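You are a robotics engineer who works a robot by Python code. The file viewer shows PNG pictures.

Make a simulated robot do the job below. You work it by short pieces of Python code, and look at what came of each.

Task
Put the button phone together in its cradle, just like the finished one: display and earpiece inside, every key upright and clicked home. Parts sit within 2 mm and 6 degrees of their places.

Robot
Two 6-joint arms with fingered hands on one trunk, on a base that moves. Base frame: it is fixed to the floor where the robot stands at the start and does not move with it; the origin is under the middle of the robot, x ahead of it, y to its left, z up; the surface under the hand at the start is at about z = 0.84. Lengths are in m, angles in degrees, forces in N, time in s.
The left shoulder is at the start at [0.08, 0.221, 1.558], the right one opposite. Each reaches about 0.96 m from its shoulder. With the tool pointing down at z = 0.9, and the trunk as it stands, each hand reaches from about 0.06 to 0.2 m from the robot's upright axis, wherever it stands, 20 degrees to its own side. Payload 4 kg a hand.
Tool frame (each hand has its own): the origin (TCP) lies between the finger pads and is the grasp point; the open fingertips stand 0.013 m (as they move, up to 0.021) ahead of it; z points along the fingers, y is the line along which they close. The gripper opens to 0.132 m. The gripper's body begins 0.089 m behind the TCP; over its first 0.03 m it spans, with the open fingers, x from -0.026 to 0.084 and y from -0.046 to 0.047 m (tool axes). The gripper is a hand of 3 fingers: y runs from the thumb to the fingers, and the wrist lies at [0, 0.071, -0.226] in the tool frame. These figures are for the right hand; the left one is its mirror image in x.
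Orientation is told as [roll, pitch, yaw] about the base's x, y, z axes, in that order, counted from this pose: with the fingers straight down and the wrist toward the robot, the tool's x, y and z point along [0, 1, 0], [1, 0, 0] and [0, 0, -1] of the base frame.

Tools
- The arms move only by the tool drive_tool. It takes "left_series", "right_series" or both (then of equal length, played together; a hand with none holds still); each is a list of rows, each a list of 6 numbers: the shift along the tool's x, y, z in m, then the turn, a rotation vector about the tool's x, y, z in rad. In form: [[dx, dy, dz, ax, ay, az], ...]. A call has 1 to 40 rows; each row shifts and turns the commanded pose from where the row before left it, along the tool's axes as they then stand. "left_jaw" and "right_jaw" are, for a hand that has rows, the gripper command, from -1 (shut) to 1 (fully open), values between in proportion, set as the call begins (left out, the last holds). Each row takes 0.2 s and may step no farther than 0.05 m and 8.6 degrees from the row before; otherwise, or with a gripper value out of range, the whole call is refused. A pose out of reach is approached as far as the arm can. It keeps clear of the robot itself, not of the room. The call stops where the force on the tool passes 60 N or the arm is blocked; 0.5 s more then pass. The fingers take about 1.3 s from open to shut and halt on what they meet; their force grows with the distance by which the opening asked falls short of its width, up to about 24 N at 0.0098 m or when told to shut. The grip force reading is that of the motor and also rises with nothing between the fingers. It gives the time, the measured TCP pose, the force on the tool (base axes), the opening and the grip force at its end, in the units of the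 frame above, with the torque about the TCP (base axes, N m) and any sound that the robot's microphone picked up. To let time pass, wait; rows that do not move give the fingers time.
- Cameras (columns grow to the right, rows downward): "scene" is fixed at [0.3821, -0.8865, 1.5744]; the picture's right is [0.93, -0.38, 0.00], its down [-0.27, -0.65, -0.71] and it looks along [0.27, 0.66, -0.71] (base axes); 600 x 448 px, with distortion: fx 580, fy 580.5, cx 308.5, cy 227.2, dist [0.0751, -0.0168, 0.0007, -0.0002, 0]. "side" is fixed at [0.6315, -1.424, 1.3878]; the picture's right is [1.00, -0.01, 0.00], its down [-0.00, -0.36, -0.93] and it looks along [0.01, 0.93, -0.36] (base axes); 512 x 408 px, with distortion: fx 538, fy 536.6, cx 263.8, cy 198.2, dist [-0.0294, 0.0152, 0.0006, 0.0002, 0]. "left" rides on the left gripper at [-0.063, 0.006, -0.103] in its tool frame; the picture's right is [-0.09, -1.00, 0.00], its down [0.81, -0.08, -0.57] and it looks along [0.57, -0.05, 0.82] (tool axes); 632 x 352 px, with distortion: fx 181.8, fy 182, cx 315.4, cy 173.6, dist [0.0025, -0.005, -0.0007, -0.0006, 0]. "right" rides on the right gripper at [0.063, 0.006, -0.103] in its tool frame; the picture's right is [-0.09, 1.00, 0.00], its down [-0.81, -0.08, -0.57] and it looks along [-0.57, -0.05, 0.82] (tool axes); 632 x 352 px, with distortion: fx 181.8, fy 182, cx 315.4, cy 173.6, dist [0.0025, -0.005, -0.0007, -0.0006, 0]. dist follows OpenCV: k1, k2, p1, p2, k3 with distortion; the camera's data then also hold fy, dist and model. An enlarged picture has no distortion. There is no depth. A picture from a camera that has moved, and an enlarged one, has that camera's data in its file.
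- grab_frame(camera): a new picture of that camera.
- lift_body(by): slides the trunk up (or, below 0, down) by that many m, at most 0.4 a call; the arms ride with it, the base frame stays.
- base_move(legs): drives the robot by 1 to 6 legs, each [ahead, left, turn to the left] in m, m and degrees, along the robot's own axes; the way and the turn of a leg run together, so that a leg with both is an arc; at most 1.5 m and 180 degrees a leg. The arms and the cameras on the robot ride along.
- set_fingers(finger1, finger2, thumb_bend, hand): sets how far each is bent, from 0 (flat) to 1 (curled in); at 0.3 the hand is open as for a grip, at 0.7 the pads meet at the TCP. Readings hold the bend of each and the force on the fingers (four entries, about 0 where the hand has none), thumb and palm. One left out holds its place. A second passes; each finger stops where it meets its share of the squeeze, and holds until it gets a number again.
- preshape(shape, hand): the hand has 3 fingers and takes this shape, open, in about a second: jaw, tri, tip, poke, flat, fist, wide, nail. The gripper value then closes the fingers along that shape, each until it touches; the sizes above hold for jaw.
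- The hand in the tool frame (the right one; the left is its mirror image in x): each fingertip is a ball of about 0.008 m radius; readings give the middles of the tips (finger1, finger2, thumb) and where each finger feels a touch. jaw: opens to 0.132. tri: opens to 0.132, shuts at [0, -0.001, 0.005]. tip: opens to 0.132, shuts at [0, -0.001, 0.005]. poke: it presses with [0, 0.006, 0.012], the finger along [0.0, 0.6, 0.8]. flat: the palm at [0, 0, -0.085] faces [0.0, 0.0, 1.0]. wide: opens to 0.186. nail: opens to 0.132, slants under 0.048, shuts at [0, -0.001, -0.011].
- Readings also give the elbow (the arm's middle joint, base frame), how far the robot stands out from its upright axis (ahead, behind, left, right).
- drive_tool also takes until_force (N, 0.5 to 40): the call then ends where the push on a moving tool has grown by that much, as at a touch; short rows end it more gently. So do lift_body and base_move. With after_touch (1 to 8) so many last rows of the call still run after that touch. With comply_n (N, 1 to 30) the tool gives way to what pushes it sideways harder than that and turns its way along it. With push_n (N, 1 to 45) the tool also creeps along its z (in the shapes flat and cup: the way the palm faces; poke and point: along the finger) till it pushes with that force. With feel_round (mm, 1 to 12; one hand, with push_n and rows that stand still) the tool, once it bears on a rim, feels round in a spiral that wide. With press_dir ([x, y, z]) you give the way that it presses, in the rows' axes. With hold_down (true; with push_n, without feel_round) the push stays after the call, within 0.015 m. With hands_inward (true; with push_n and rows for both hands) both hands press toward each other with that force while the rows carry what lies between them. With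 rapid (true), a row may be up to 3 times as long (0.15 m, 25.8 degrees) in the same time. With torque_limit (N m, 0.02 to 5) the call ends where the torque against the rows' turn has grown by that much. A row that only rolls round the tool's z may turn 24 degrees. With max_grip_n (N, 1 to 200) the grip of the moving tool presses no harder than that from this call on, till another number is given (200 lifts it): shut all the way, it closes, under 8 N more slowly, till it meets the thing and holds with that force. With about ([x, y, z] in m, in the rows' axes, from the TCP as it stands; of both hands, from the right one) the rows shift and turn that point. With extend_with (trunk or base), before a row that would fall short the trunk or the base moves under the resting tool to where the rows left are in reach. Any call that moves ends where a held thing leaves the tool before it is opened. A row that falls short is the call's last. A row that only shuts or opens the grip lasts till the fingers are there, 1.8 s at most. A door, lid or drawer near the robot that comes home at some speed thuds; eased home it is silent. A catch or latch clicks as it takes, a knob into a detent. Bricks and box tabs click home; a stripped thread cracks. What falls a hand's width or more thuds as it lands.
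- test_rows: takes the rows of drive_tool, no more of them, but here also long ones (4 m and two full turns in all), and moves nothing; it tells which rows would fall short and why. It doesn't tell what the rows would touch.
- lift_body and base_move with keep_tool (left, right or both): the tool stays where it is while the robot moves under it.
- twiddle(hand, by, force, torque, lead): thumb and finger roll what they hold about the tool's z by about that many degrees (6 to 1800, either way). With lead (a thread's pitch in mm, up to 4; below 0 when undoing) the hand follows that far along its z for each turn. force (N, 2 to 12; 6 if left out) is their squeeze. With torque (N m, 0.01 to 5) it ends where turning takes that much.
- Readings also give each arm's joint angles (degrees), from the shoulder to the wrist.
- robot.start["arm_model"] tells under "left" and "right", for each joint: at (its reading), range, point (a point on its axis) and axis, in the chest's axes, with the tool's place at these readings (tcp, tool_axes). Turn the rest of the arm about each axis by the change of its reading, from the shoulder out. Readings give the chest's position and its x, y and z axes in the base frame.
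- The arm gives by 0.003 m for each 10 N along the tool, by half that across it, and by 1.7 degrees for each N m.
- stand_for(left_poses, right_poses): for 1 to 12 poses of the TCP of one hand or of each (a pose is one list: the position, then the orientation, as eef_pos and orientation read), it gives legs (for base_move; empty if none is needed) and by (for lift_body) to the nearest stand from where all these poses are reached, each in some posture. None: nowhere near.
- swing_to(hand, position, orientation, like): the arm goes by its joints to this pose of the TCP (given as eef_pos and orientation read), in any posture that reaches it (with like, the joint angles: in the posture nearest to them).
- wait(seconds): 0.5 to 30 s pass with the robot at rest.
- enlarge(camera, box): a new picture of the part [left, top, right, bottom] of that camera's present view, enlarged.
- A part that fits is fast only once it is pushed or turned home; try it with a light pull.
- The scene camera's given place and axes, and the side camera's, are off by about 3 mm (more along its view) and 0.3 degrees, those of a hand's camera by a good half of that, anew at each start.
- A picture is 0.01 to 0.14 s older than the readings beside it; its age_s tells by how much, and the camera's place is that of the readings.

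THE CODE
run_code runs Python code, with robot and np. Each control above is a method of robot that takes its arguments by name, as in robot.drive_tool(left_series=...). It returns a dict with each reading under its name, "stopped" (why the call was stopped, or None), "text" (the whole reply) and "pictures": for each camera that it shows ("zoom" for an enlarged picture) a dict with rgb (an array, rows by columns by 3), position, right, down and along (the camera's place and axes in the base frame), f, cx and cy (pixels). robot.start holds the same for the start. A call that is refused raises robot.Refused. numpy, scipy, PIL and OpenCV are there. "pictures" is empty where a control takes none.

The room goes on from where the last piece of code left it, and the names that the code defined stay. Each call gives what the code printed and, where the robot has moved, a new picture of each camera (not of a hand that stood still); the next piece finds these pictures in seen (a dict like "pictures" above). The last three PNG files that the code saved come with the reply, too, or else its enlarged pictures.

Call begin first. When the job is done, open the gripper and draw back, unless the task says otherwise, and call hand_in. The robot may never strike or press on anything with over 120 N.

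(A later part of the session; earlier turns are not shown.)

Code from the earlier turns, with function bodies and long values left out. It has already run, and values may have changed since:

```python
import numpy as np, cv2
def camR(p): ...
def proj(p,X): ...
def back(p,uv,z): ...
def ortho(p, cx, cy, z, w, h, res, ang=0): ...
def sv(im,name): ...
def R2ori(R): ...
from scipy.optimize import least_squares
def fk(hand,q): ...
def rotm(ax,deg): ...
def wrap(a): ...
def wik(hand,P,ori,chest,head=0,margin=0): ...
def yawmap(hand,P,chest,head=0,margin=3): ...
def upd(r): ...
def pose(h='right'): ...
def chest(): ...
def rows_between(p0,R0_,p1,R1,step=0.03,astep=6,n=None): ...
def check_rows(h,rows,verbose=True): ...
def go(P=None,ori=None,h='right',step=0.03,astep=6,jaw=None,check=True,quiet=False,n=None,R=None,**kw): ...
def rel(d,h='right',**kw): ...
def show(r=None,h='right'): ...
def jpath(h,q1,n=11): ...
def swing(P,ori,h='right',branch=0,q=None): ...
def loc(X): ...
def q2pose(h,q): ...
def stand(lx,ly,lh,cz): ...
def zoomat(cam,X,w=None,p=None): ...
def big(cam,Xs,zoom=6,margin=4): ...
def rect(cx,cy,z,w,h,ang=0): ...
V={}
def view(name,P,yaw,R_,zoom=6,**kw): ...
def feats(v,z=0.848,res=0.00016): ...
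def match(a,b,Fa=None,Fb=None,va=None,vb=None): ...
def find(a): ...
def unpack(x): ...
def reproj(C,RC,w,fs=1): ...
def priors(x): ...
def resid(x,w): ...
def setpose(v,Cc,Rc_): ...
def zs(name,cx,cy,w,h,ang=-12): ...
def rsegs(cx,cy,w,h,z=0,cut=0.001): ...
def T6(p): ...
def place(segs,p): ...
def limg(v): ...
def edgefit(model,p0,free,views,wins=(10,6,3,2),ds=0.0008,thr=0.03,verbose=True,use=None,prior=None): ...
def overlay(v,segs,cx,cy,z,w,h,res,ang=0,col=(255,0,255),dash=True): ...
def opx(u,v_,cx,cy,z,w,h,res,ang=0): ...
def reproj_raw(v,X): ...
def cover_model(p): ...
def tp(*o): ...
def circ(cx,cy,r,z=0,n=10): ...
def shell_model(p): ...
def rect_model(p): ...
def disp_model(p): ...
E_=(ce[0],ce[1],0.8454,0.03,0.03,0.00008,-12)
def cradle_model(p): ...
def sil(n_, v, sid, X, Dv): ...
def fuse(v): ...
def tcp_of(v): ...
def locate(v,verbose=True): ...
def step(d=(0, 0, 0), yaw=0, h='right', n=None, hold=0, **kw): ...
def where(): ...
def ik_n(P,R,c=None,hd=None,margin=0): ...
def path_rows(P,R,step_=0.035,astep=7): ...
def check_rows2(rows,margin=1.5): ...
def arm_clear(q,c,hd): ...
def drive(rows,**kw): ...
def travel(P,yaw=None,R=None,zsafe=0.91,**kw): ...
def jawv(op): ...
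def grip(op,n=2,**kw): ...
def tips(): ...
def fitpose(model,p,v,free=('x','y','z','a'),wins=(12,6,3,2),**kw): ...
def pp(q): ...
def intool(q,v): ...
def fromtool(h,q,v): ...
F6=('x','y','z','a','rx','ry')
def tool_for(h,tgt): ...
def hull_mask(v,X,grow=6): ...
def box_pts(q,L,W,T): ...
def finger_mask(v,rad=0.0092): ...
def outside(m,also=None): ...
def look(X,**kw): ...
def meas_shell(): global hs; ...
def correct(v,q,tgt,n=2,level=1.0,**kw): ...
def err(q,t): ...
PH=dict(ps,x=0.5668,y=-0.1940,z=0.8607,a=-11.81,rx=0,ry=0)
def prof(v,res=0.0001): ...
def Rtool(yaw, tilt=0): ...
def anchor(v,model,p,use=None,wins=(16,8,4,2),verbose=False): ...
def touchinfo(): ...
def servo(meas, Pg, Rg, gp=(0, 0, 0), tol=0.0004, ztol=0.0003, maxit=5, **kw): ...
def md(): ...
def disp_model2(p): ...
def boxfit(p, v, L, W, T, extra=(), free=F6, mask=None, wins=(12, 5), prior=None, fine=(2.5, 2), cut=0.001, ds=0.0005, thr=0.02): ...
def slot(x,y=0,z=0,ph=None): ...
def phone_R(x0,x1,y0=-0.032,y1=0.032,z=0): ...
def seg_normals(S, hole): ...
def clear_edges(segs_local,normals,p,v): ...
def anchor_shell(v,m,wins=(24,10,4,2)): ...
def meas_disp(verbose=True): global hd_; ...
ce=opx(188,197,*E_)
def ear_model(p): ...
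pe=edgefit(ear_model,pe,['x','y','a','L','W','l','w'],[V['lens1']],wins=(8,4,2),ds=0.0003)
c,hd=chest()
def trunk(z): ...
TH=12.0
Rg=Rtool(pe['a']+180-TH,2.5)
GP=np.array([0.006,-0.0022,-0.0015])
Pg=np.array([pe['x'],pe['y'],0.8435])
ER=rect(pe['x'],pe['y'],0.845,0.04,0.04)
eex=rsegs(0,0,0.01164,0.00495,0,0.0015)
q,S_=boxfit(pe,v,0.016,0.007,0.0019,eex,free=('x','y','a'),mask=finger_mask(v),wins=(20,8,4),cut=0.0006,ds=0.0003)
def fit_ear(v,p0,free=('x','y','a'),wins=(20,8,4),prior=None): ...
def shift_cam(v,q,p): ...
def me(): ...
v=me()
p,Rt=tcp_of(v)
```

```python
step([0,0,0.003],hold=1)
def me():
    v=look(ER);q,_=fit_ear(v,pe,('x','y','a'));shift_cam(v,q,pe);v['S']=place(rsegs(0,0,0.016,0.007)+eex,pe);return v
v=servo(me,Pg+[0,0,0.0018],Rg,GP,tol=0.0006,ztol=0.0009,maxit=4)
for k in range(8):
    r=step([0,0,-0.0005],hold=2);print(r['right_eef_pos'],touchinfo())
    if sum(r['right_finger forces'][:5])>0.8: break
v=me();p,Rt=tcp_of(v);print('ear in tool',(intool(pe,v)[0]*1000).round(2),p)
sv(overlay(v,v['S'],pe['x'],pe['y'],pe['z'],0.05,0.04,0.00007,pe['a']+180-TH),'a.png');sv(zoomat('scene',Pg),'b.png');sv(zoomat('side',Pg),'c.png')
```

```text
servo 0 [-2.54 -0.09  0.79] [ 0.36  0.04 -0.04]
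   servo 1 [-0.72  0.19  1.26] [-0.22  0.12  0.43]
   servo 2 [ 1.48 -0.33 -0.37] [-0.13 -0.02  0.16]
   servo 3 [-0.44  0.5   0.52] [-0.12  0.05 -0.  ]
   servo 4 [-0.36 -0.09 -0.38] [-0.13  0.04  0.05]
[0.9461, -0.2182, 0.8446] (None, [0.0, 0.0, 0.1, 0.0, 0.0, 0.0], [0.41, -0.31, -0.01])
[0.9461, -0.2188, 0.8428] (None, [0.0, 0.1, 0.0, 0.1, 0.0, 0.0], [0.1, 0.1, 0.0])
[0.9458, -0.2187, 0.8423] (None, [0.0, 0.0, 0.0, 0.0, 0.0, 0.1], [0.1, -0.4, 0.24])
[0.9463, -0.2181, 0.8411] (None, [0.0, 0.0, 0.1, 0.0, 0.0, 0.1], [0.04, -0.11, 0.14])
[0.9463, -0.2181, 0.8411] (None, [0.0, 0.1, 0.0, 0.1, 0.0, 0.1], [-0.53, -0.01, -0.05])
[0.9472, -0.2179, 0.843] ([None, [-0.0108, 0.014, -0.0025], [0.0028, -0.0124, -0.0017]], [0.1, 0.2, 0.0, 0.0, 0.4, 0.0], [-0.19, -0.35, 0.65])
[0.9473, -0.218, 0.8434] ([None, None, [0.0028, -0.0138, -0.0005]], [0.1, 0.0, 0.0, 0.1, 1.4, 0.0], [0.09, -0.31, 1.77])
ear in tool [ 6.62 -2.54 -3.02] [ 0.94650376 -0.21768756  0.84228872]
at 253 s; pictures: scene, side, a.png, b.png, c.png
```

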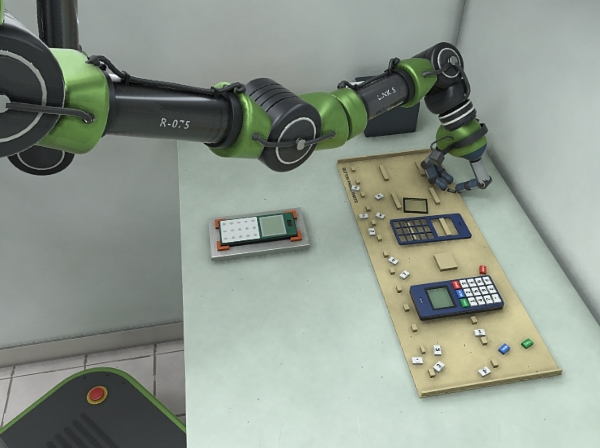

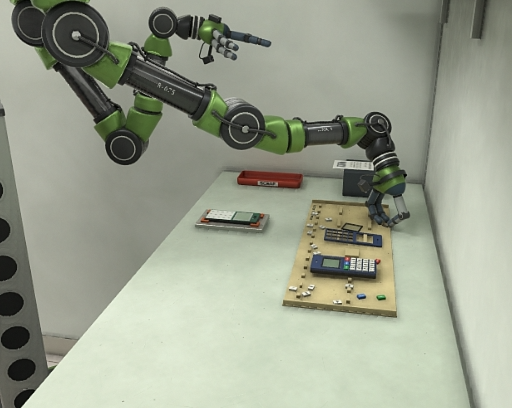

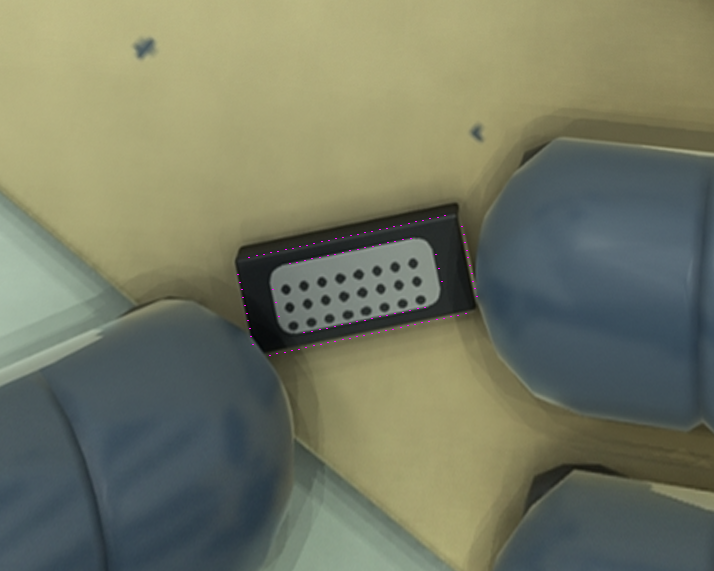

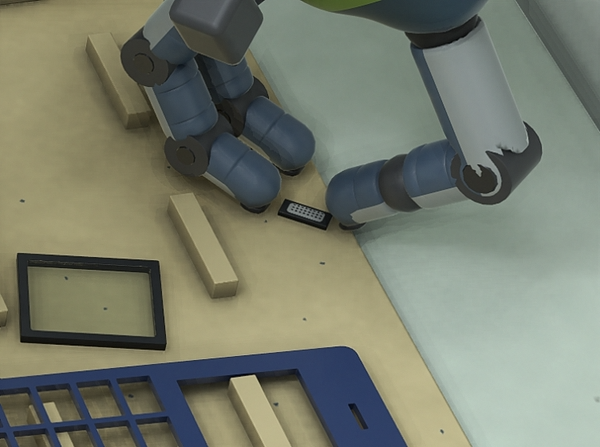

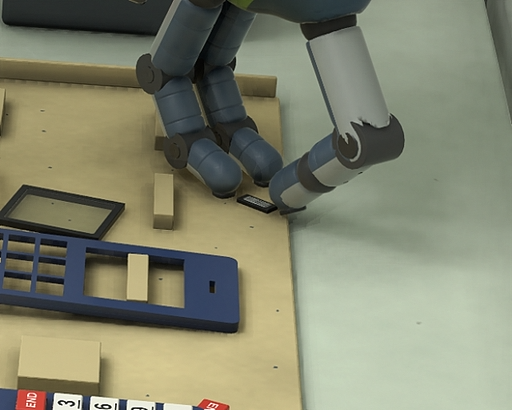

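```python
r=grip(0.003,n=3,max_grip_n=4);show();print(tips())
v=look(ER);q,S_=fit_ear(v,pe,('x','y','a'));print(pp(q),'in tool',(intool(q,v)[0]*1000).round(2))
sv(overlay(v,S_,pe['x'],pe['y'],pe['z'],0.05,0.04,0.00007,pe['a']+180-TH),'a.png');sv(zoomat('scene',Pg),'b.png');sv(zoomat('side',Pg),'c.png')
```

```text
t 254.2 stop None pos [0.9473, -0.2177, 0.8407] ori [-0.1, 2.4, 118.5] F [-0.5, -0.1, 1.3] open 0.0084 grip 4.3 ff [2.3, 0.0, 0.0, 0.0, 2.4, 0.0]
   >> left_mean force: [-0.16, 0.0, 0.1]
   >> right_mean force: [0.06, -0.03, 0.8]
   >> right_touch: [[0.0078, 0.0079, -0.004], -, [0.0046, -0.009, -0.0042]]
[[ 0.0114  0.0125 -0.0109]
 [-0.0122  0.0105 -0.0116]
 [ 0.0005 -0.0127 -0.013 ]]
x=942.07 y=-221.21 z=845.40 a=-57.32 rx=0.00 ry=0.00 n=179.00 med=0.77 in tool [ 6.41 -1.44 -3.66]
at 254 s; pictures: scene, right, side, a.png, b.png, c.png
```

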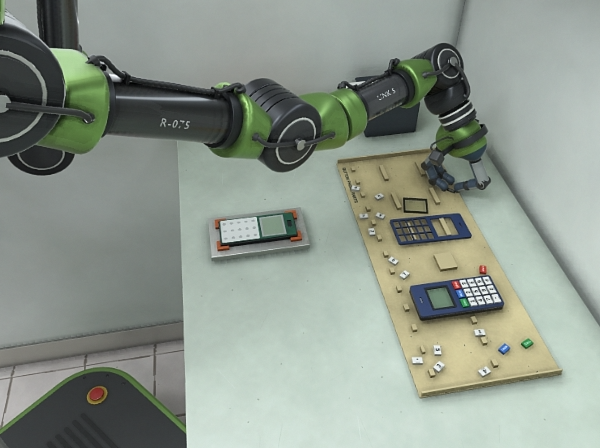

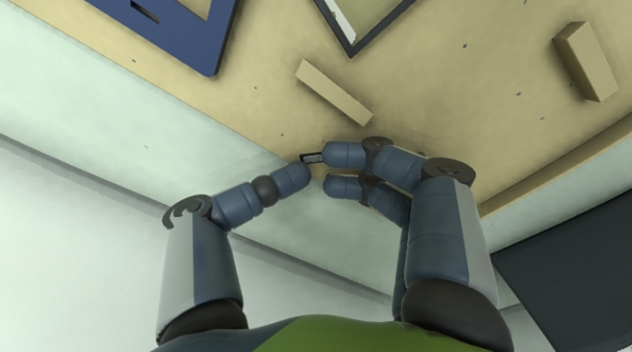

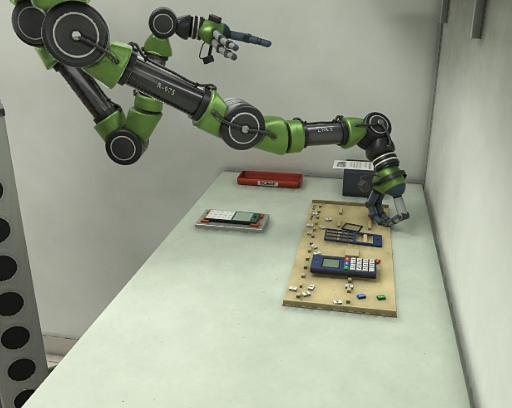

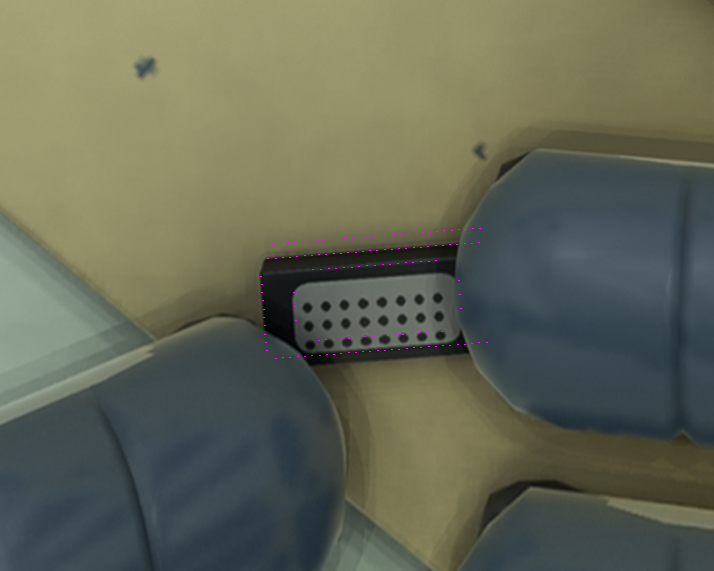

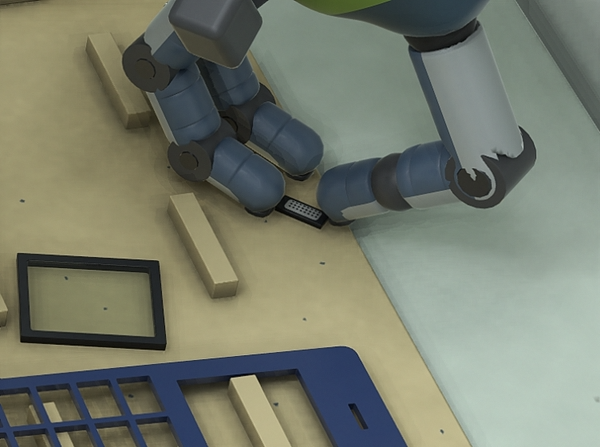

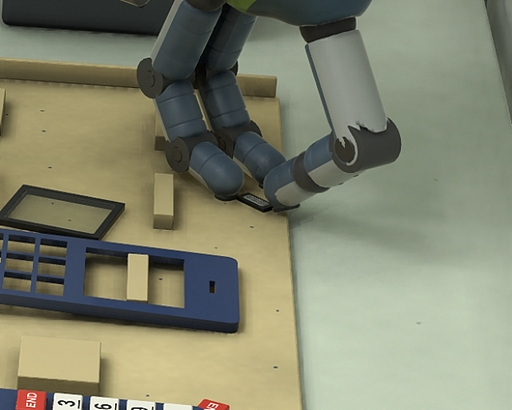

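```python
v0=v
step([0,0,0.005],n=5,hold=2);show()
r=upd(robot.wait(seconds=3));show()
v=look(ER+[0,0,0.005])
def toolortho(v,z,cx=0.005,cy=0,w=0.05,h=0.036,res=0.00007):
    p,Rt=tcp_of(v);W=int(w/res);H=int(h/res)
    a,b=np.meshgrid((np.arange(W)-(W-1)/2)*res,-(np.arange(H)-(H-1)/2)*res)
    X=p+(cy+a)[...,None]*Rt[:,1]+(cx+b)[...,None]*Rt[:,0]+z*Rt[:,2];uv=proj(v,X).astype(np.float32)
    return cv2.remap(v['rgb'],uv[...,0],uv[...,1],cv2.INTER_CUBIC)
sv(np.hstack([toolortho(v0,-0.0036),toolortho(v,-0.0036)]),'a.png');sv(zoomat('scene',Pg),'b.png');sv(zoomat('side',Pg),'c.png')
```

```text
t 255.7 stop None pos [0.9453, -0.2186, 0.8441] ori [-0.1, 2.4, 118.5] F [0.5, 0.4, -0.2] open 0.0078 grip 3.8 ff [2.0, 0.0, 0.0, 0.0, 2.0, 0.0]
   >> left_mean force: [0.02, 1.02, -0.02]
   >> right_mean force: [0.04, 0.16, -0.54]
   >> right_touch: [[0.007, 0.0073, -0.0037], -, [0.0046, -0.0093, -0.0023]]
t 258.7 stop None pos [0.9454, -0.2185, 0.8443] ori [-0.1, 2.4, 118.5] F [0.1, 0.3, 0.1] open 0.0078 grip 3.8 ff [2.0, 0.0, 0.1, 0.0, 2.0, 0.0]
   >> left_mean force: [0.06, -0.23, -0.12]
   >> right_mean force: [-0.05, -0.13, -0.12]
   >> right_touch: [[0.0071, 0.0075, -0.004], -, [0.0047, -0.0093, -0.0028]]
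at 259 s; pictures: scene, right, side, a.png, b.png, c.png
```

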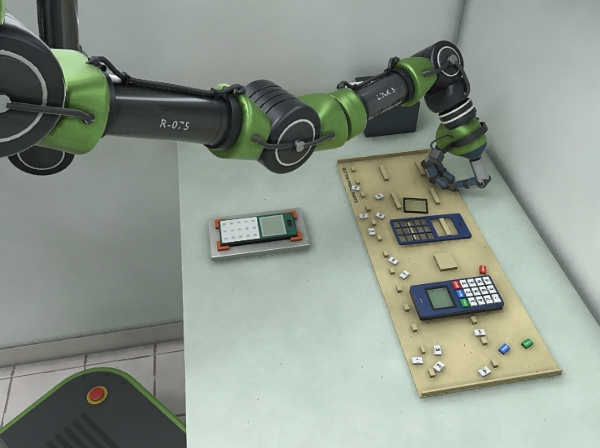

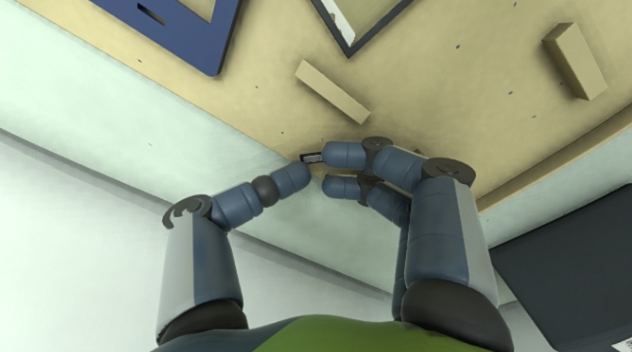

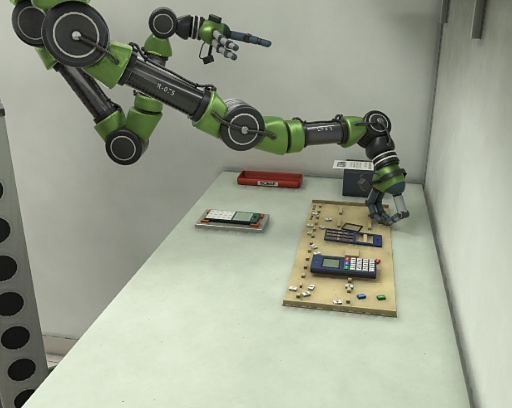

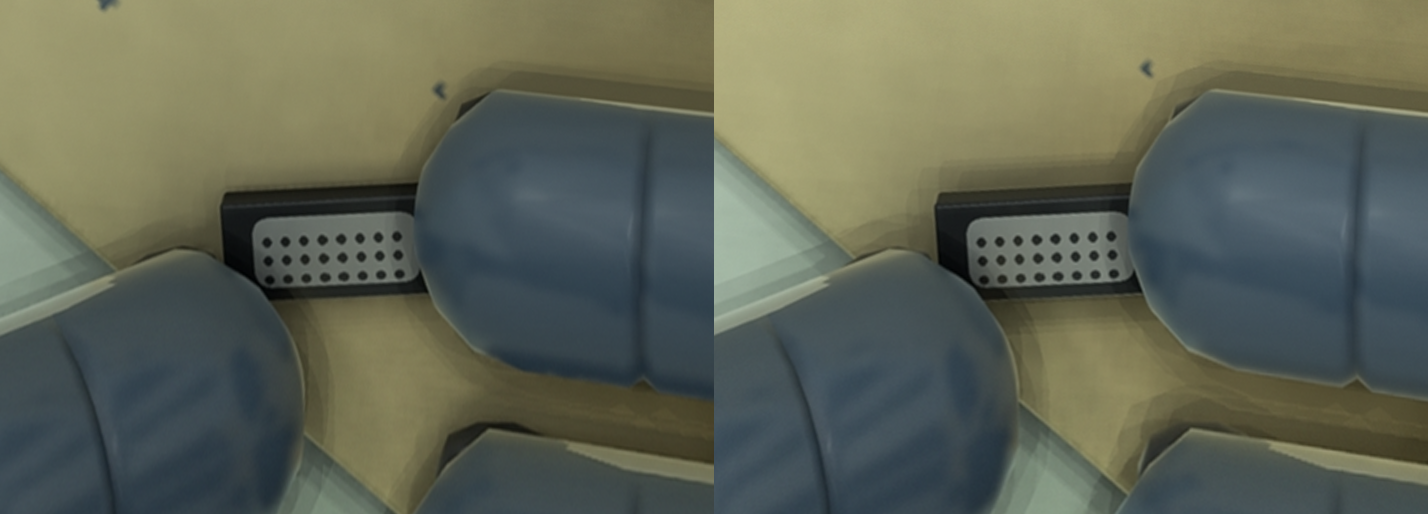

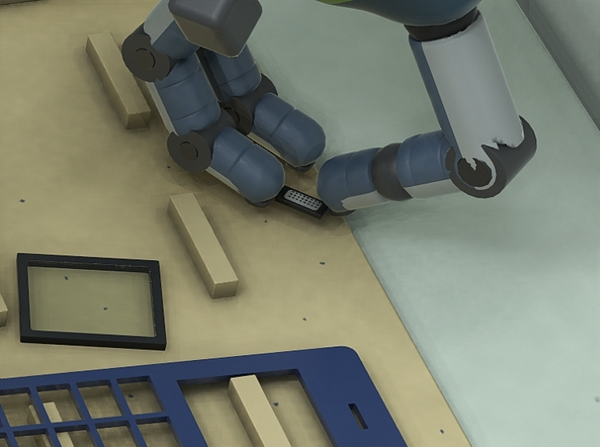

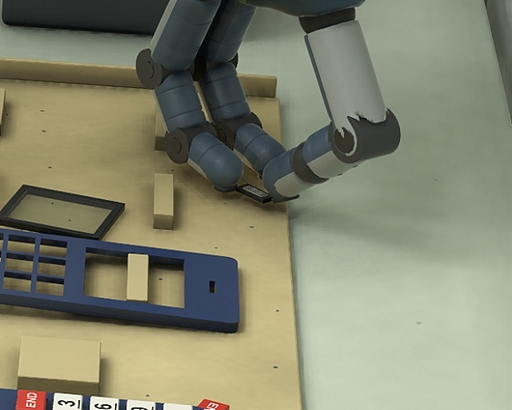

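```python
def blob(v,X,r=0.0016,res=0.00005):
    o=ortho(v,X[0],X[1],X[2],2*r,2*r,res).astype(float).mean(2);bg=np.median(o);wgt=np.clip(bg*0.85-o,0,None)
    n=o.shape[0];yy,xx=np.mgrid[:n,:n];cx_,cy_=(wgt*xx).sum()/wgt.sum(),(wgt*yy).sum()/wgt.sum()
    return np.array([X[0]+(cx_-(n-1)/2)*res,X[1]-(cy_-(n-1)/2)*res,X[2]])
A3=(0.855,-0.215,0.845,0.23,0.1,0.00018,-12)
sp=[]
for u in [(1048,216),(1107,337)]:
    X=back(V['lens1'],proj(V['lens1'],opx(*u,*A3)),0.8435);sp.append(blob(V['lens1'],X))
sp=np.array(sp);ob=np.array([blob(v0,blob(v0,X,0.0022)) for X in sp]);print(sp,ob)
s_=np.linalg.norm(sp[0]-sp[1])/np.linalg.norm(ob[0]-ob[1]);hcam=(v0['position'][2]-0.8435)*s_;print('scale',s_,'TCP z',tcp_of(v0)[0][2],'->',tcp_of(v0)[0][2]+hcam-(v0['position'][2]-0.8435))
# dots of the grille
def dots(v,q,res=0.00004):
    o=ortho(v,q['x'],q['y'],q['z'],0.018,0.010,res,q['a']).astype(np.float32).mean(2)
    dg=cv2.GaussianBlur(o,(0,0),12)-cv2.GaussianBlur(o,(0,0),5);mx=cv2.dilate(dg,np.ones((19,19)))
    lo=cv2.GaussianBlur(o,(0,0),14)
    ys,xs=np.nonzero((dg==mx)&(dg>0.12*lo)&(cv2.erode(cv2.dilate(o,np.ones((21,21))),np.ones((27,27)))>0.6*np.percentile(o[100:150,150:300],80)))
    return np.array([opx(a,b,q['x'],q['y'],q['z'],0.018,0.010,res,q['a']) for a,b in zip(xs,ys)])
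D0=dots(V['lens1'],pe);D0l=(D0-[pe['x'],pe['y'],pe['z']])@rotm([0,0,1],pe['a']);print(len(D0),(D0l[:,:2]*1000).round(2).tolist())
```

```text
[[ 0.92917151 -0.22017841  0.8435    ]
 [ 0.93517869 -0.24385672  0.8435    ]] [[ 0.93066475 -0.21795804  0.8435    ]
 [ 0.93635351 -0.24328873  0.8435    ]]
scale 0.9409445339824453 TCP z 0.8416951462057294 -> 0.8357977387280928
24 [[-4.34, 1.86], [-3.02, 1.86], [-1.74, 1.86], [-0.42, 1.86], [0.86, 1.86], [2.18, 1.86], [3.46, 1.86], [4.74, 1.86], [-4.34, 0.58], [-3.02, 0.58], [-1.74, 0.58], [-0.46, 0.58], [0.86, 0.58], [2.18, 0.58], [3.46, 0.58], [4.74, 0.58], [-4.34, -0.7], [-3.02, -0.7], [-1.74, -0.7], [-0.46, -0.7], [0.86, -0.7], [2.18, -0.7], [3.46, -0.7], [4.74, -0.7]]
at 259 s; pictures: none, as the robot has not moved
```

```python
def blob2(v,X,search=0.003,res=0.00005):
    o=ortho(v,X[0],X[1],X[2],2*search,2*search,res).astype(np.float32).mean(2)
    dg=cv2.GaussianBlur(o,(0,0),16)-cv2.GaussianBlur(o,(0,0),8);dg-=np.abs(cv2.GaussianBlur(o,(0,0),16)-np.median(o))*0.5
    b,a=np.unravel_index(dg.argmax(),dg.shape);X=opx(a,b,X[0],X[1],X[2],2*search,2*search,res)
    return blob(v,blob(v,X,0.001),0.001)
sp=np.array([blob2(V['lens1'],X) for X in sp]);ob=np.array([blob2(v0,X+[0.0005,0.0008,0],0.002) for X in sp]);print(sp,ob)
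s_=np.linalg.norm(sp[0]-sp[1])/np.linalg.norm(ob[0]-ob[1]);dz=(v0['position'][2]-0.8435)*(s_-1);print('scale',s_,'TCP z',tcp_of(v0)[0][2],dz)
DOT=np.array([[-0.00434+0.001297*i,0.00186-0.00128*j,0] for j in range(3) for i in range(8)])
def fit_dots(v,q,free=('x','y','a'),search=0.0006):
    q=dict(q)
    for it in range(3):
        R,t=T6(q);X=DOT@R.T+t;U=[];ok=[]
        for x_ in X:
            o=ortho(v,x_[0],x_[1],x_[2],0.0012,0.0012,0.00004).astype(float).mean(2);n=o.shape[0];yy,xx=np.mgrid[:n,:n]
            hi=np.percentile(o,80);wg=np.clip(hi*0.8-o,0,None)*(np.hypot(xx-(n-1)/2,yy-(n-1)/2)<n*0.48)
            good_=wg.sum()>0 and o.min()<0.6*hi and (wg>0).mean()<0.5
            a,b=((wg*xx).sum()/wg.sum(),(wg*yy).sum()/wg.sum()) if good_ else (n/2,n/2)
            U.append(proj(v,opx(a,b,x_[0],x_[1],x_[2],0.0012,0.0012,0.00004)));ok.append(good_)
        U=np.array(U);ok=np.array(ok);s1={k:(1. if k in('a','rx','ry') else 1e-3) for k in free}
        def f(x):
            w_=dict(q)
            for k,d in zip(free,x): w_[k]=q[k]+d*s1[k]
            R,t=T6(w_);return (proj(v,DOT[ok]@R.T+t)-U[ok]).ravel()
        s=least_squares(f,np.zeros(len(free)),loss='cauchy',f_scale=1)
        for k,d in zip(free,s.x): q[k]+=d*s1[k]
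    q['n']=ok.sum();q['med']=np.median(abs(s.fun));return q
q0=dict(pe,x=0.9421,y=-0.2212,a=-58.8)
Dd=dots(v0,q0);print(len(Dd));c_=Dd.mean(0)-rotm([0,0,1],q0['a'])@DOT.mean(0);q0.update(x=c_[0],y=c_[1])
q0=fit_dots(v0,q0);print(pp(q0));he=intool(q0,v0);print(he[0]*1000)
for fr in (('x','y','a'),('x','y','z','a'),F6):
    q1=fit_dots(v,fromtool(he,pe,v),fr);print(pp(q1),(intool(q1,v)[0]*1000).round(2))
sv(overlay(v0,place(rsegs(0,0,0.016,0.007)+eex,q0),q0['x'],q0['y'],q0['z'],0.04,0.03,0.00006,q0['a']),'a.png')
```

```text
[[ 0.92917146 -0.22017837  0.8435    ]
 [ 0.93519121 -0.24385961  0.8435    ]] [[ 0.93033868 -0.21941402  0.8435    ]
 [ 0.93636415 -0.24329274  0.8435    ]]
scale 0.9921693722994032 TCP z 0.8416951462057294 -0.0007819835397177333
23
x=942.87 y=-220.84 z=845.40 a=-57.43 rx=0.00 ry=0.00 n=24.00 med=0.27
[ 5.52843173 -1.50398183 -3.65855268]
x=941.34 y=-221.76 z=847.69 a=-57.43 rx=-0.06 ry=-0.02 n=24.00 med=0.29 [ 5.54 -1.49 -3.66]
x=940.64 y=-221.98 z=848.92 a=-57.35 rx=-0.06 ry=-0.02 n=24.00 med=0.10 [ 6.27 -1.4  -4.9 ]
x=940.72 y=-221.95 z=848.76 a=-57.32 rx=2.25 ry=-0.06 n=24.00 med=0.06 [ 6.18 -1.41 -4.73]
at 259 s; pictures: a.png
```

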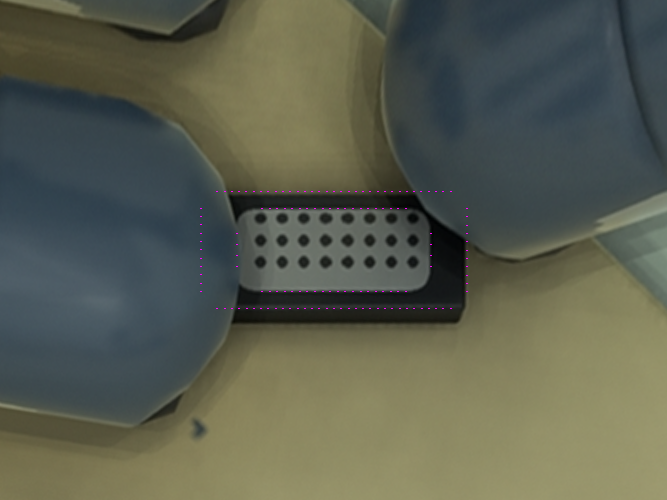

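```python
def held_at_depth(q,v,zt,fit):
    # slide along the line of sight to the given tool depth, then refit in the plane
    p,Rt=tcp_of(v);X=np.array([q['x'],q['y'],q['z']]);c=v['position'];k=(zt-((c-p)@Rt[:,2]))/((X-c)@Rt[:,2]);X=c+(X-c)*k
    return fit(v,dict(q,x=X[0],y=X[1],z=X[2]))
q1=held_at_depth(fromtool(he,pe,v),v,-0.0046,fit_dots);he=intool(q1,v);print(he[0]*1000,pp(q1))
te=slot(0.056);te['a']=PH['a']-90
P,R=tool_for(he,dict(te,z=te['z']+0.0019+0.008));print(P,R2ori(R))
c,hd=chest()
for cz in (1.31,1.45,1.56): print(cz,ik_n([0.70,-0.23,0.88],Rtool(118,2.4),np.r_[c[:2],cz],hd),ik_n(P,R,np.r_[c[:2],cz],hd),ik_n(P+[0,0,0.02],R,np.r_[c[:2],cz],hd))
step([0,0,0.03],n=6)
p,Rt=pose();drive(rows_between(p,Rt,np.array([0.72,-0.23,0.878]),Rt,0.02));show()
```

```text
[ 6.09185359 -1.41911852 -4.60079352] x=940.80 y=-221.93 z=848.63 a=-57.37 rx=-0.06 ry=-0.02 n=24.00 med=0.11
[ 0.62781926 -0.20596309  0.86595866] [-0.13977518  2.4007192  74.02030276]
1.31 (array([   0.25136791,   13.14630536,    0.        ,  108.43618188,
        -46.98145623, -112.81111553, -112.76954217]), np.float64(2.1888844706464994)) None None
1.45 (array([  0.25136791,   7.91765781,   0.        ,  91.15510799,
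       -42.73812219, -96.74039223, -96.39904706]), np.float64(18.259607774375567)) None None
1.56 (array([  0.25136791,   9.98781481,   0.        ,  69.97087116,
       -42.80812084, -82.64812377, -83.45188325]), np.float64(32.35187622521147)) (array([  -4.06941419,   11.4552721 ,    0.        ,   65.56482298,
        -28.46917274, -108.98230117,  -43.45658672]), np.float64(6.017698826318721)) (array([  -4.06941419,   10.37057873,    0.        ,   70.49720042,
        -29.16895385, -112.35401774,  -45.43852064]), np.float64(2.6459822601910474))
t 263.3 stop None pos [0.721, -0.2318, 0.8792] ori [0.2, 2.4, 118.6] F [-0.6, -1.0, -0.1] open 0.0078 grip 3.7 ff [2.0, 0.1, 0.0, 0.1, 2.0, 0.0]
   >> right_touch: [[0.0075, 0.0067, -0.0041], -, [0.0049, -0.0086, -0.0036]]
at 263 s; pictures: scene, right, side
```

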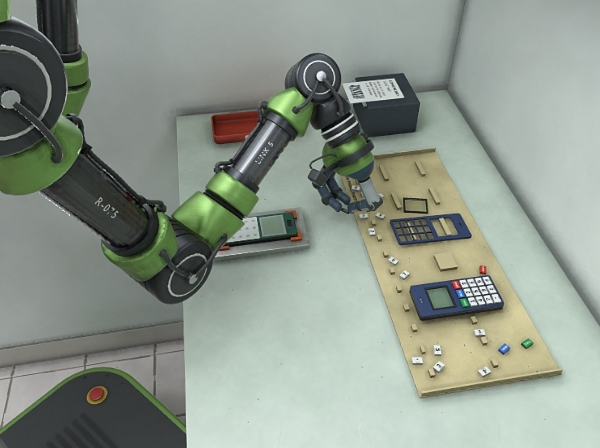

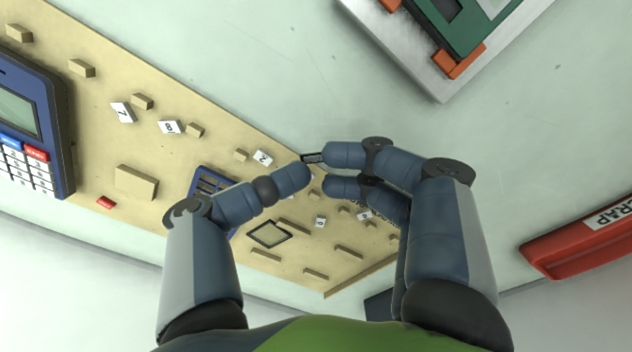

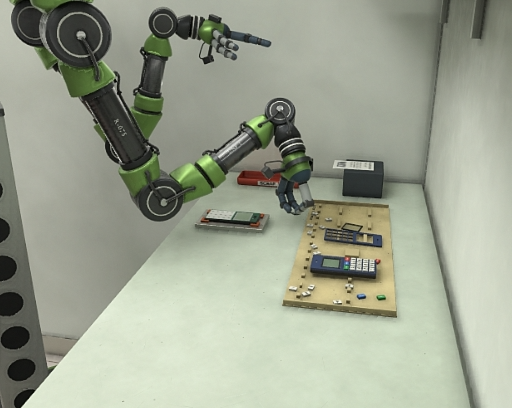

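```python
trunk(1.57);show()
travel(P+[0,0,0.010],R=R,zsafe=0.875);drive(rows_between(P+[0,0,0.010],R,P,R,0.005));show()
def meas_ear(verbose=True):
    global he
    v=look(phone_R(-0.015,0.066,-0.027,0.027));fm=finger_mask(v)
    q=fit_dots(v,fromtool(he,pe,v));q=held_at_depth(q,v,-0.0046,fit_dots);he=intool(q,v)
    m=hull_mask(v,box_pts(q,0.016,0.007,0.002),4)|fm|hull_mask(v,box_pts(slot(0.026),0.040,0.046,0.0),0)
    a=anchor_shell(v,m)
    q=fromtool(he,q,v);v['S']+=place(rsegs(0,0,0.016,0.007),q)
    if verbose: print('held',(he[0]*1000).round(2),'fit',q['n'],round(q['med'],2),'shell',a['n'],round(a['med'],2))
    return v,q
v,q=meas_ear();d=err(q,te)
sv(overlay(v,v['S'],te['x']-0.028,te['y']+0.006,te['z'],0.1,0.07,0.0001,PH['a']),'a.png')
```

```text
chest [ 0.1077 -0.2037  1.5671]
t 267.6 stop None pos [0.7195, -0.2298, 0.8782] ori [0.3, 2.4, 118.6] F [0.2, 0.1, 0.4] open 0.0078 grip 3.9 ff [2.0, 0.1, 0.0, 0.0, 2.0, 0.1]
   >> right_touch: [[0.0067, 0.0067, -0.0042], -, [0.0052, -0.0088, -0.0023]]
t 270.5 stop None pos [0.6277, -0.2068, 0.8668] ori [-0.1, 2.3, 74.0] F [0.5, -0.6, 0.0] open 0.0078 grip 4.3 ff [1.9, 0.0, 0.1, 0.0, 2.0, 0.1]
   >> right_touch: [[0.0071, 0.0067, -0.0045], -, [0.0053, -0.009, -0.0026]]
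held [ 6.   -1.38 -4.6 ] fit 24 0.11 shell 270 0.38
   err along 0.75 across -0.39 above 10.73  turn 0.13 tilt -0.00 0.11
at 270 s; pictures: scene, right, left, side, a.png
```

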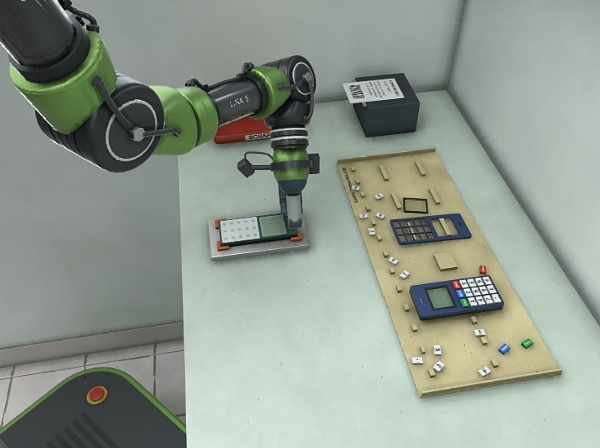

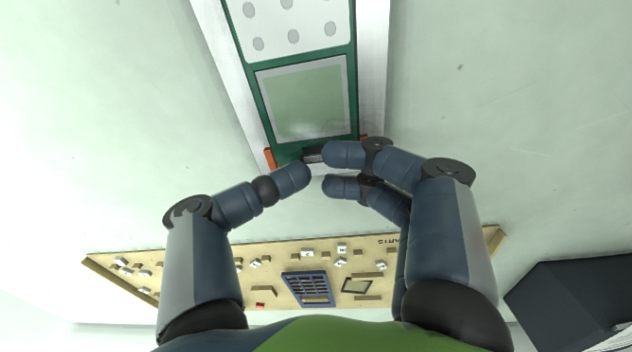

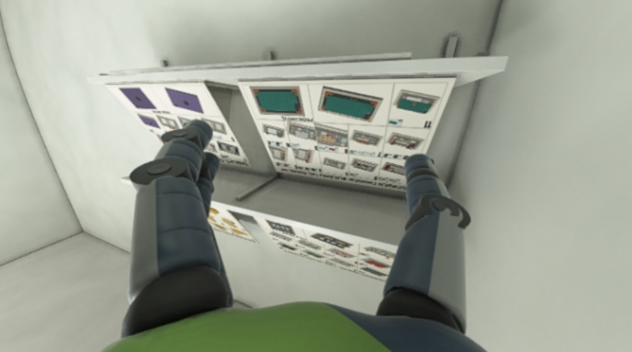

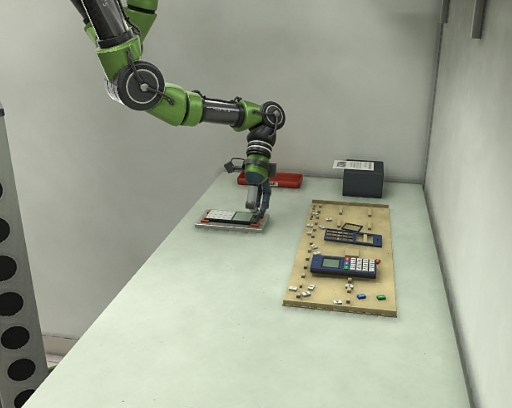

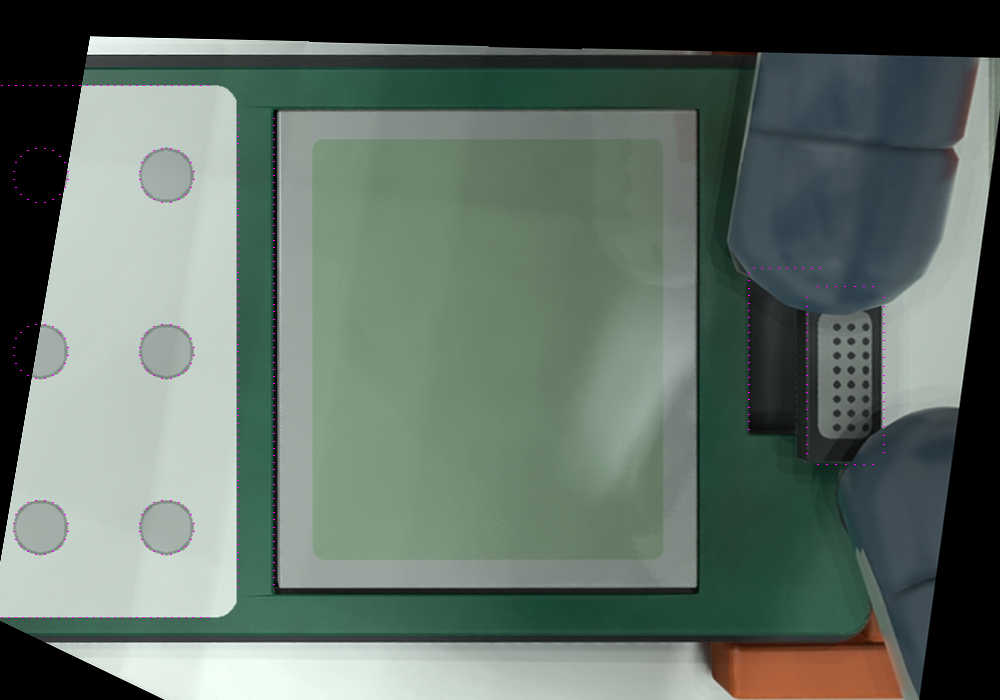

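```python
def meas_ear(verbose=True):
    global he
    v=look(phone_R(-0.022,0.064,-0.028,0.028));fm=finger_mask(v)
    q=fit_dots(v,fromtool(he,pe,v));q=held_at_depth(q,v,-0.0046,fit_dots);he=intool(q,v)
    m=hull_mask(v,box_pts(q,0.016,0.007,0.002),2)|fm|hull_mask(v,box_pts(slot(0.026),0.046,0.052,0.0),0)
    a=anchor_shell(v,m)
    q=fromtool(he,q,v);v['S']+=place(rsegs(0,0,0.016,0.007),q)
    if verbose: print('held',(he[0]*1000).round(2),'fit',q['n'],round(q['med'],2),'shell',a['n'],round(a['med'],2))
    return v,q
correct(v,q,dict(te,z=te['z']+0.0045),level=0,n=4)
v,q=meas_ear();d=err(q,te)
correct(v,q,dict(te,z=te['z']+0.0030),level=0,n=2)
v,q=meas_ear();d=err(q,te);print(touchinfo())
sv(overlay(v,v['S'],te['x'],te['y'],te['z'],0.036,0.036,0.00005,PH['a']),'a.png');sv(zoomat('side',[te['x'],te['y'],te['z']]),'c.png');sv(zoomat('scene',[te['x'],te['y'],te['z']]),'b.png')
```

```text
held [ 5.97 -1.37 -4.6 ] fit 24 0.11 shell 197 0.16
   err along -0.21 across 0.52 above 4.18  turn -0.01 tilt 0.05 0.05
held [ 5.96 -1.37 -4.6 ] fit 24 0.11 shell 196 0.1
   err along 0.10 across 0.49 above 3.23  turn 0.07 tilt 0.01 0.11
([[0.0068, 0.0071, -0.0043], None, [0.0047, -0.0087, -0.0031]], [2.0, 0.0, 0.0, 0.1, 2.0, 0.1], None)
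at 272 s; pictures: scene, right, side, a.png, c.png, b.png
```

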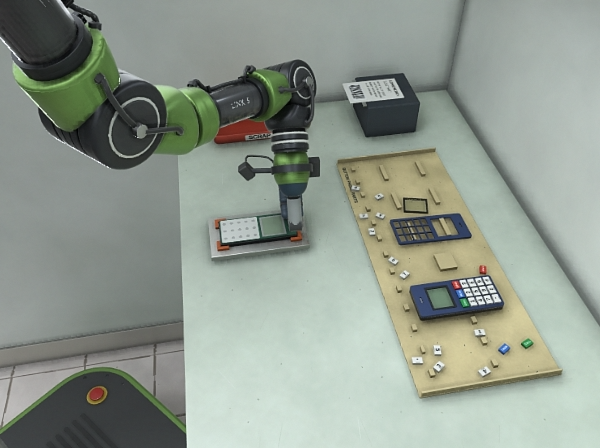

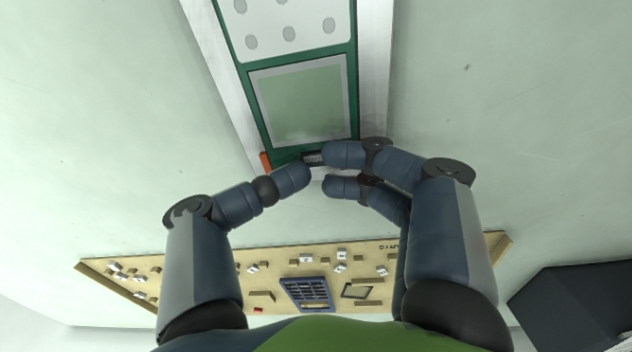

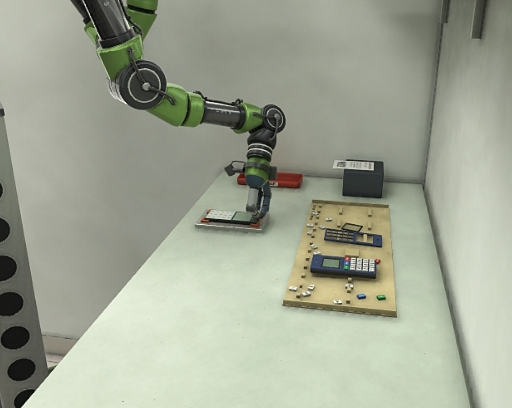

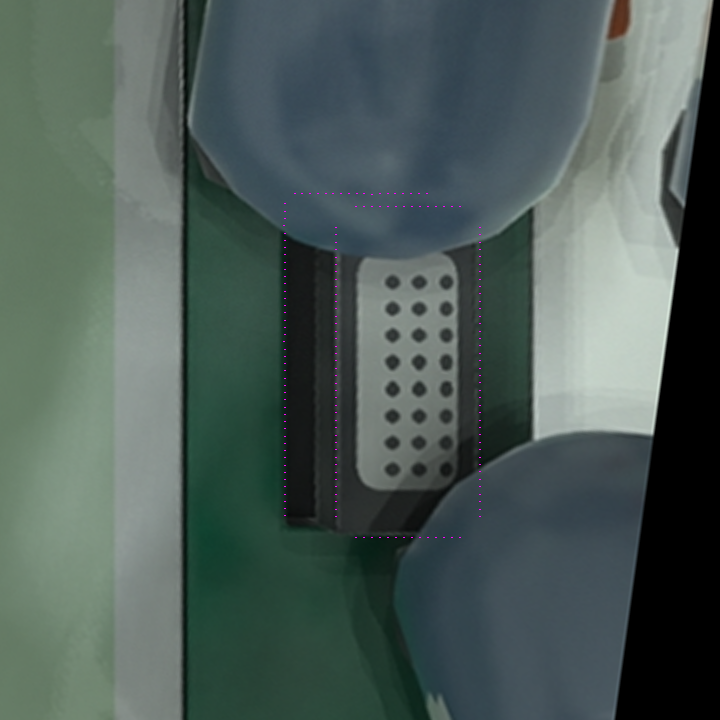

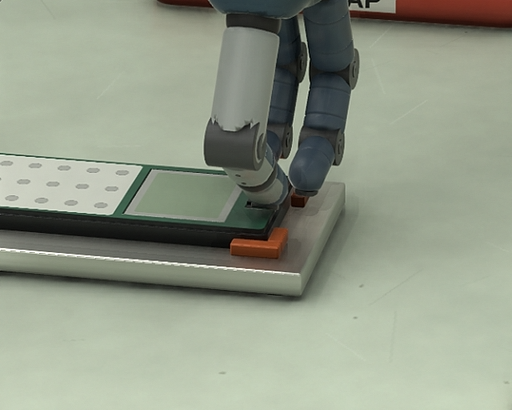

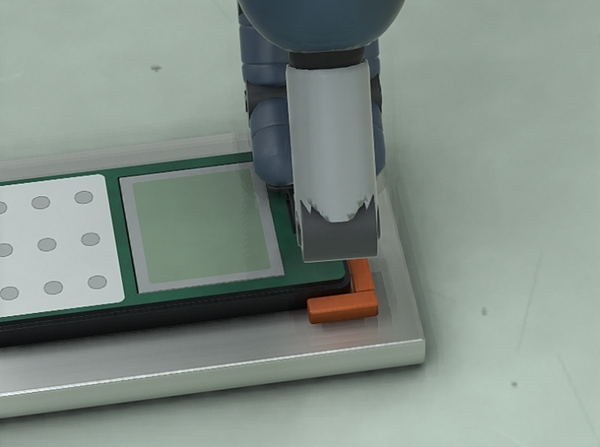

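```python
def dither(meas,t,want,tol=(0.2,0.2),zr=(0,9),maxit=14,gain=0.6,atol=0.6,first=None):
    Rr=rotm([0,0,1],t['a']);want=np.array(want,float)
    v,q=first if first else meas(False)
    for it in range(maxit+1):
        d=err(q,t);e=d-want;ea=wrap(q['a']-t['a'])
        if abs(e[0])<tol[0] and abs(e[1])<tol[1] and zr[0]<d[2]<zr[1] and abs(ea)<atol: print('   in line');return v,q,True
        if it==maxit: break
        gk=np.where(np.abs(e)>1.2,0.9,gain)
        tg=dict(q);c=np.array([q['x'],q['y'],q['z']])-Rr@(gk*e)/1000;tg.update(x=c[0],y=c[1],z=c[2],a=q['a']-(ea*0.8 if abs(ea)>atol*0.5 else 0))
        r=correct(v,q,tg,level=0,n=1)
        v,q=meas(False)
    return v,q,False
v,q,ok=dither(meas_ear,te,(0.1,-0.05,2.5),zr=(2.0,2.9),first=(v,q));print(touchinfo())
sv(overlay(v,v['S'],te['x'],te['y'],te['z'],0.036,0.036,0.00005,PH['a']),'a.png')
```

```text
err along 0.10 across 0.49 above 3.23  turn 0.07 tilt 0.01 0.11
   err along 0.24 across 0.43 above 3.10  turn 0.04 tilt 0.01 0.11
   err along 0.52 across -0.79 above 2.31  turn 0.12 tilt 0.03 0.07
   err along -0.09 across 0.08 above 2.55  turn 0.10 tilt -0.02 0.10
   in line
([[0.0067, 0.0069, -0.0041], None, [0.0049, -0.0098, -0.003]], [2.0, 0.1, 0.1, 0.0, 1.9, 0.0], None)
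at 274 s; pictures: scene, side, a.png
```

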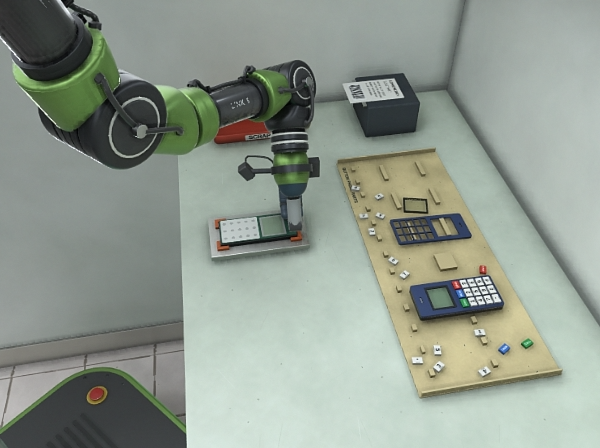

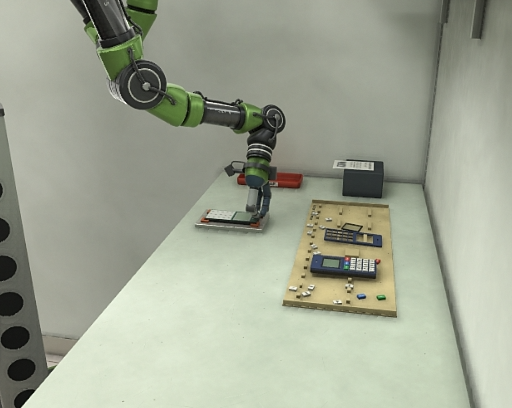

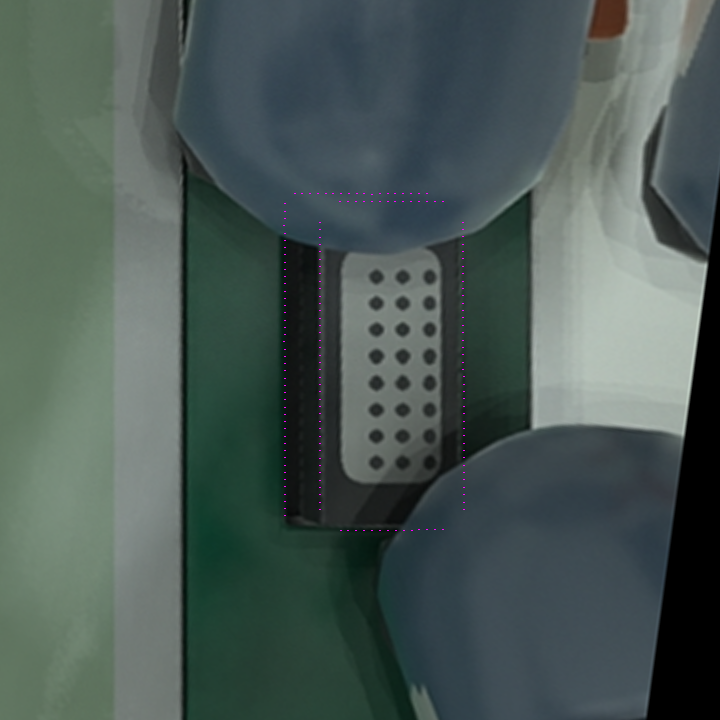

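```python
r=grip(0.014,n=2);show()
v=look(phone_R(-0.022,0.064,-0.028,0.028));a=anchor_shell(v,finger_mask(v)|hull_mask(v,box_pts(slot(0.026),0.046,0.052,0.0),0))
im1=overlay(v,v['S'],te['x'],te['y'],te['z'],0.036,0.036,0.00006,PH['a'])
sv(im1,'a.png')
```

```text
t 275.1 stop None pos [0.6277, -0.2053, 0.8596] ori [-0.1, 2.3, 74.0] F [0.4, -0.4, 0.1] open 0.0138 grip 0.1 ff [0.1, 0.0, 0.0, 0.0, 0.0, 0.0]
   >> left_mean force: [-0.1, 0.03, -0.1]
   >> right_mean force: [-0.08, -0.07, 0.02]
at 275 s; pictures: scene, right, side, a.png
```

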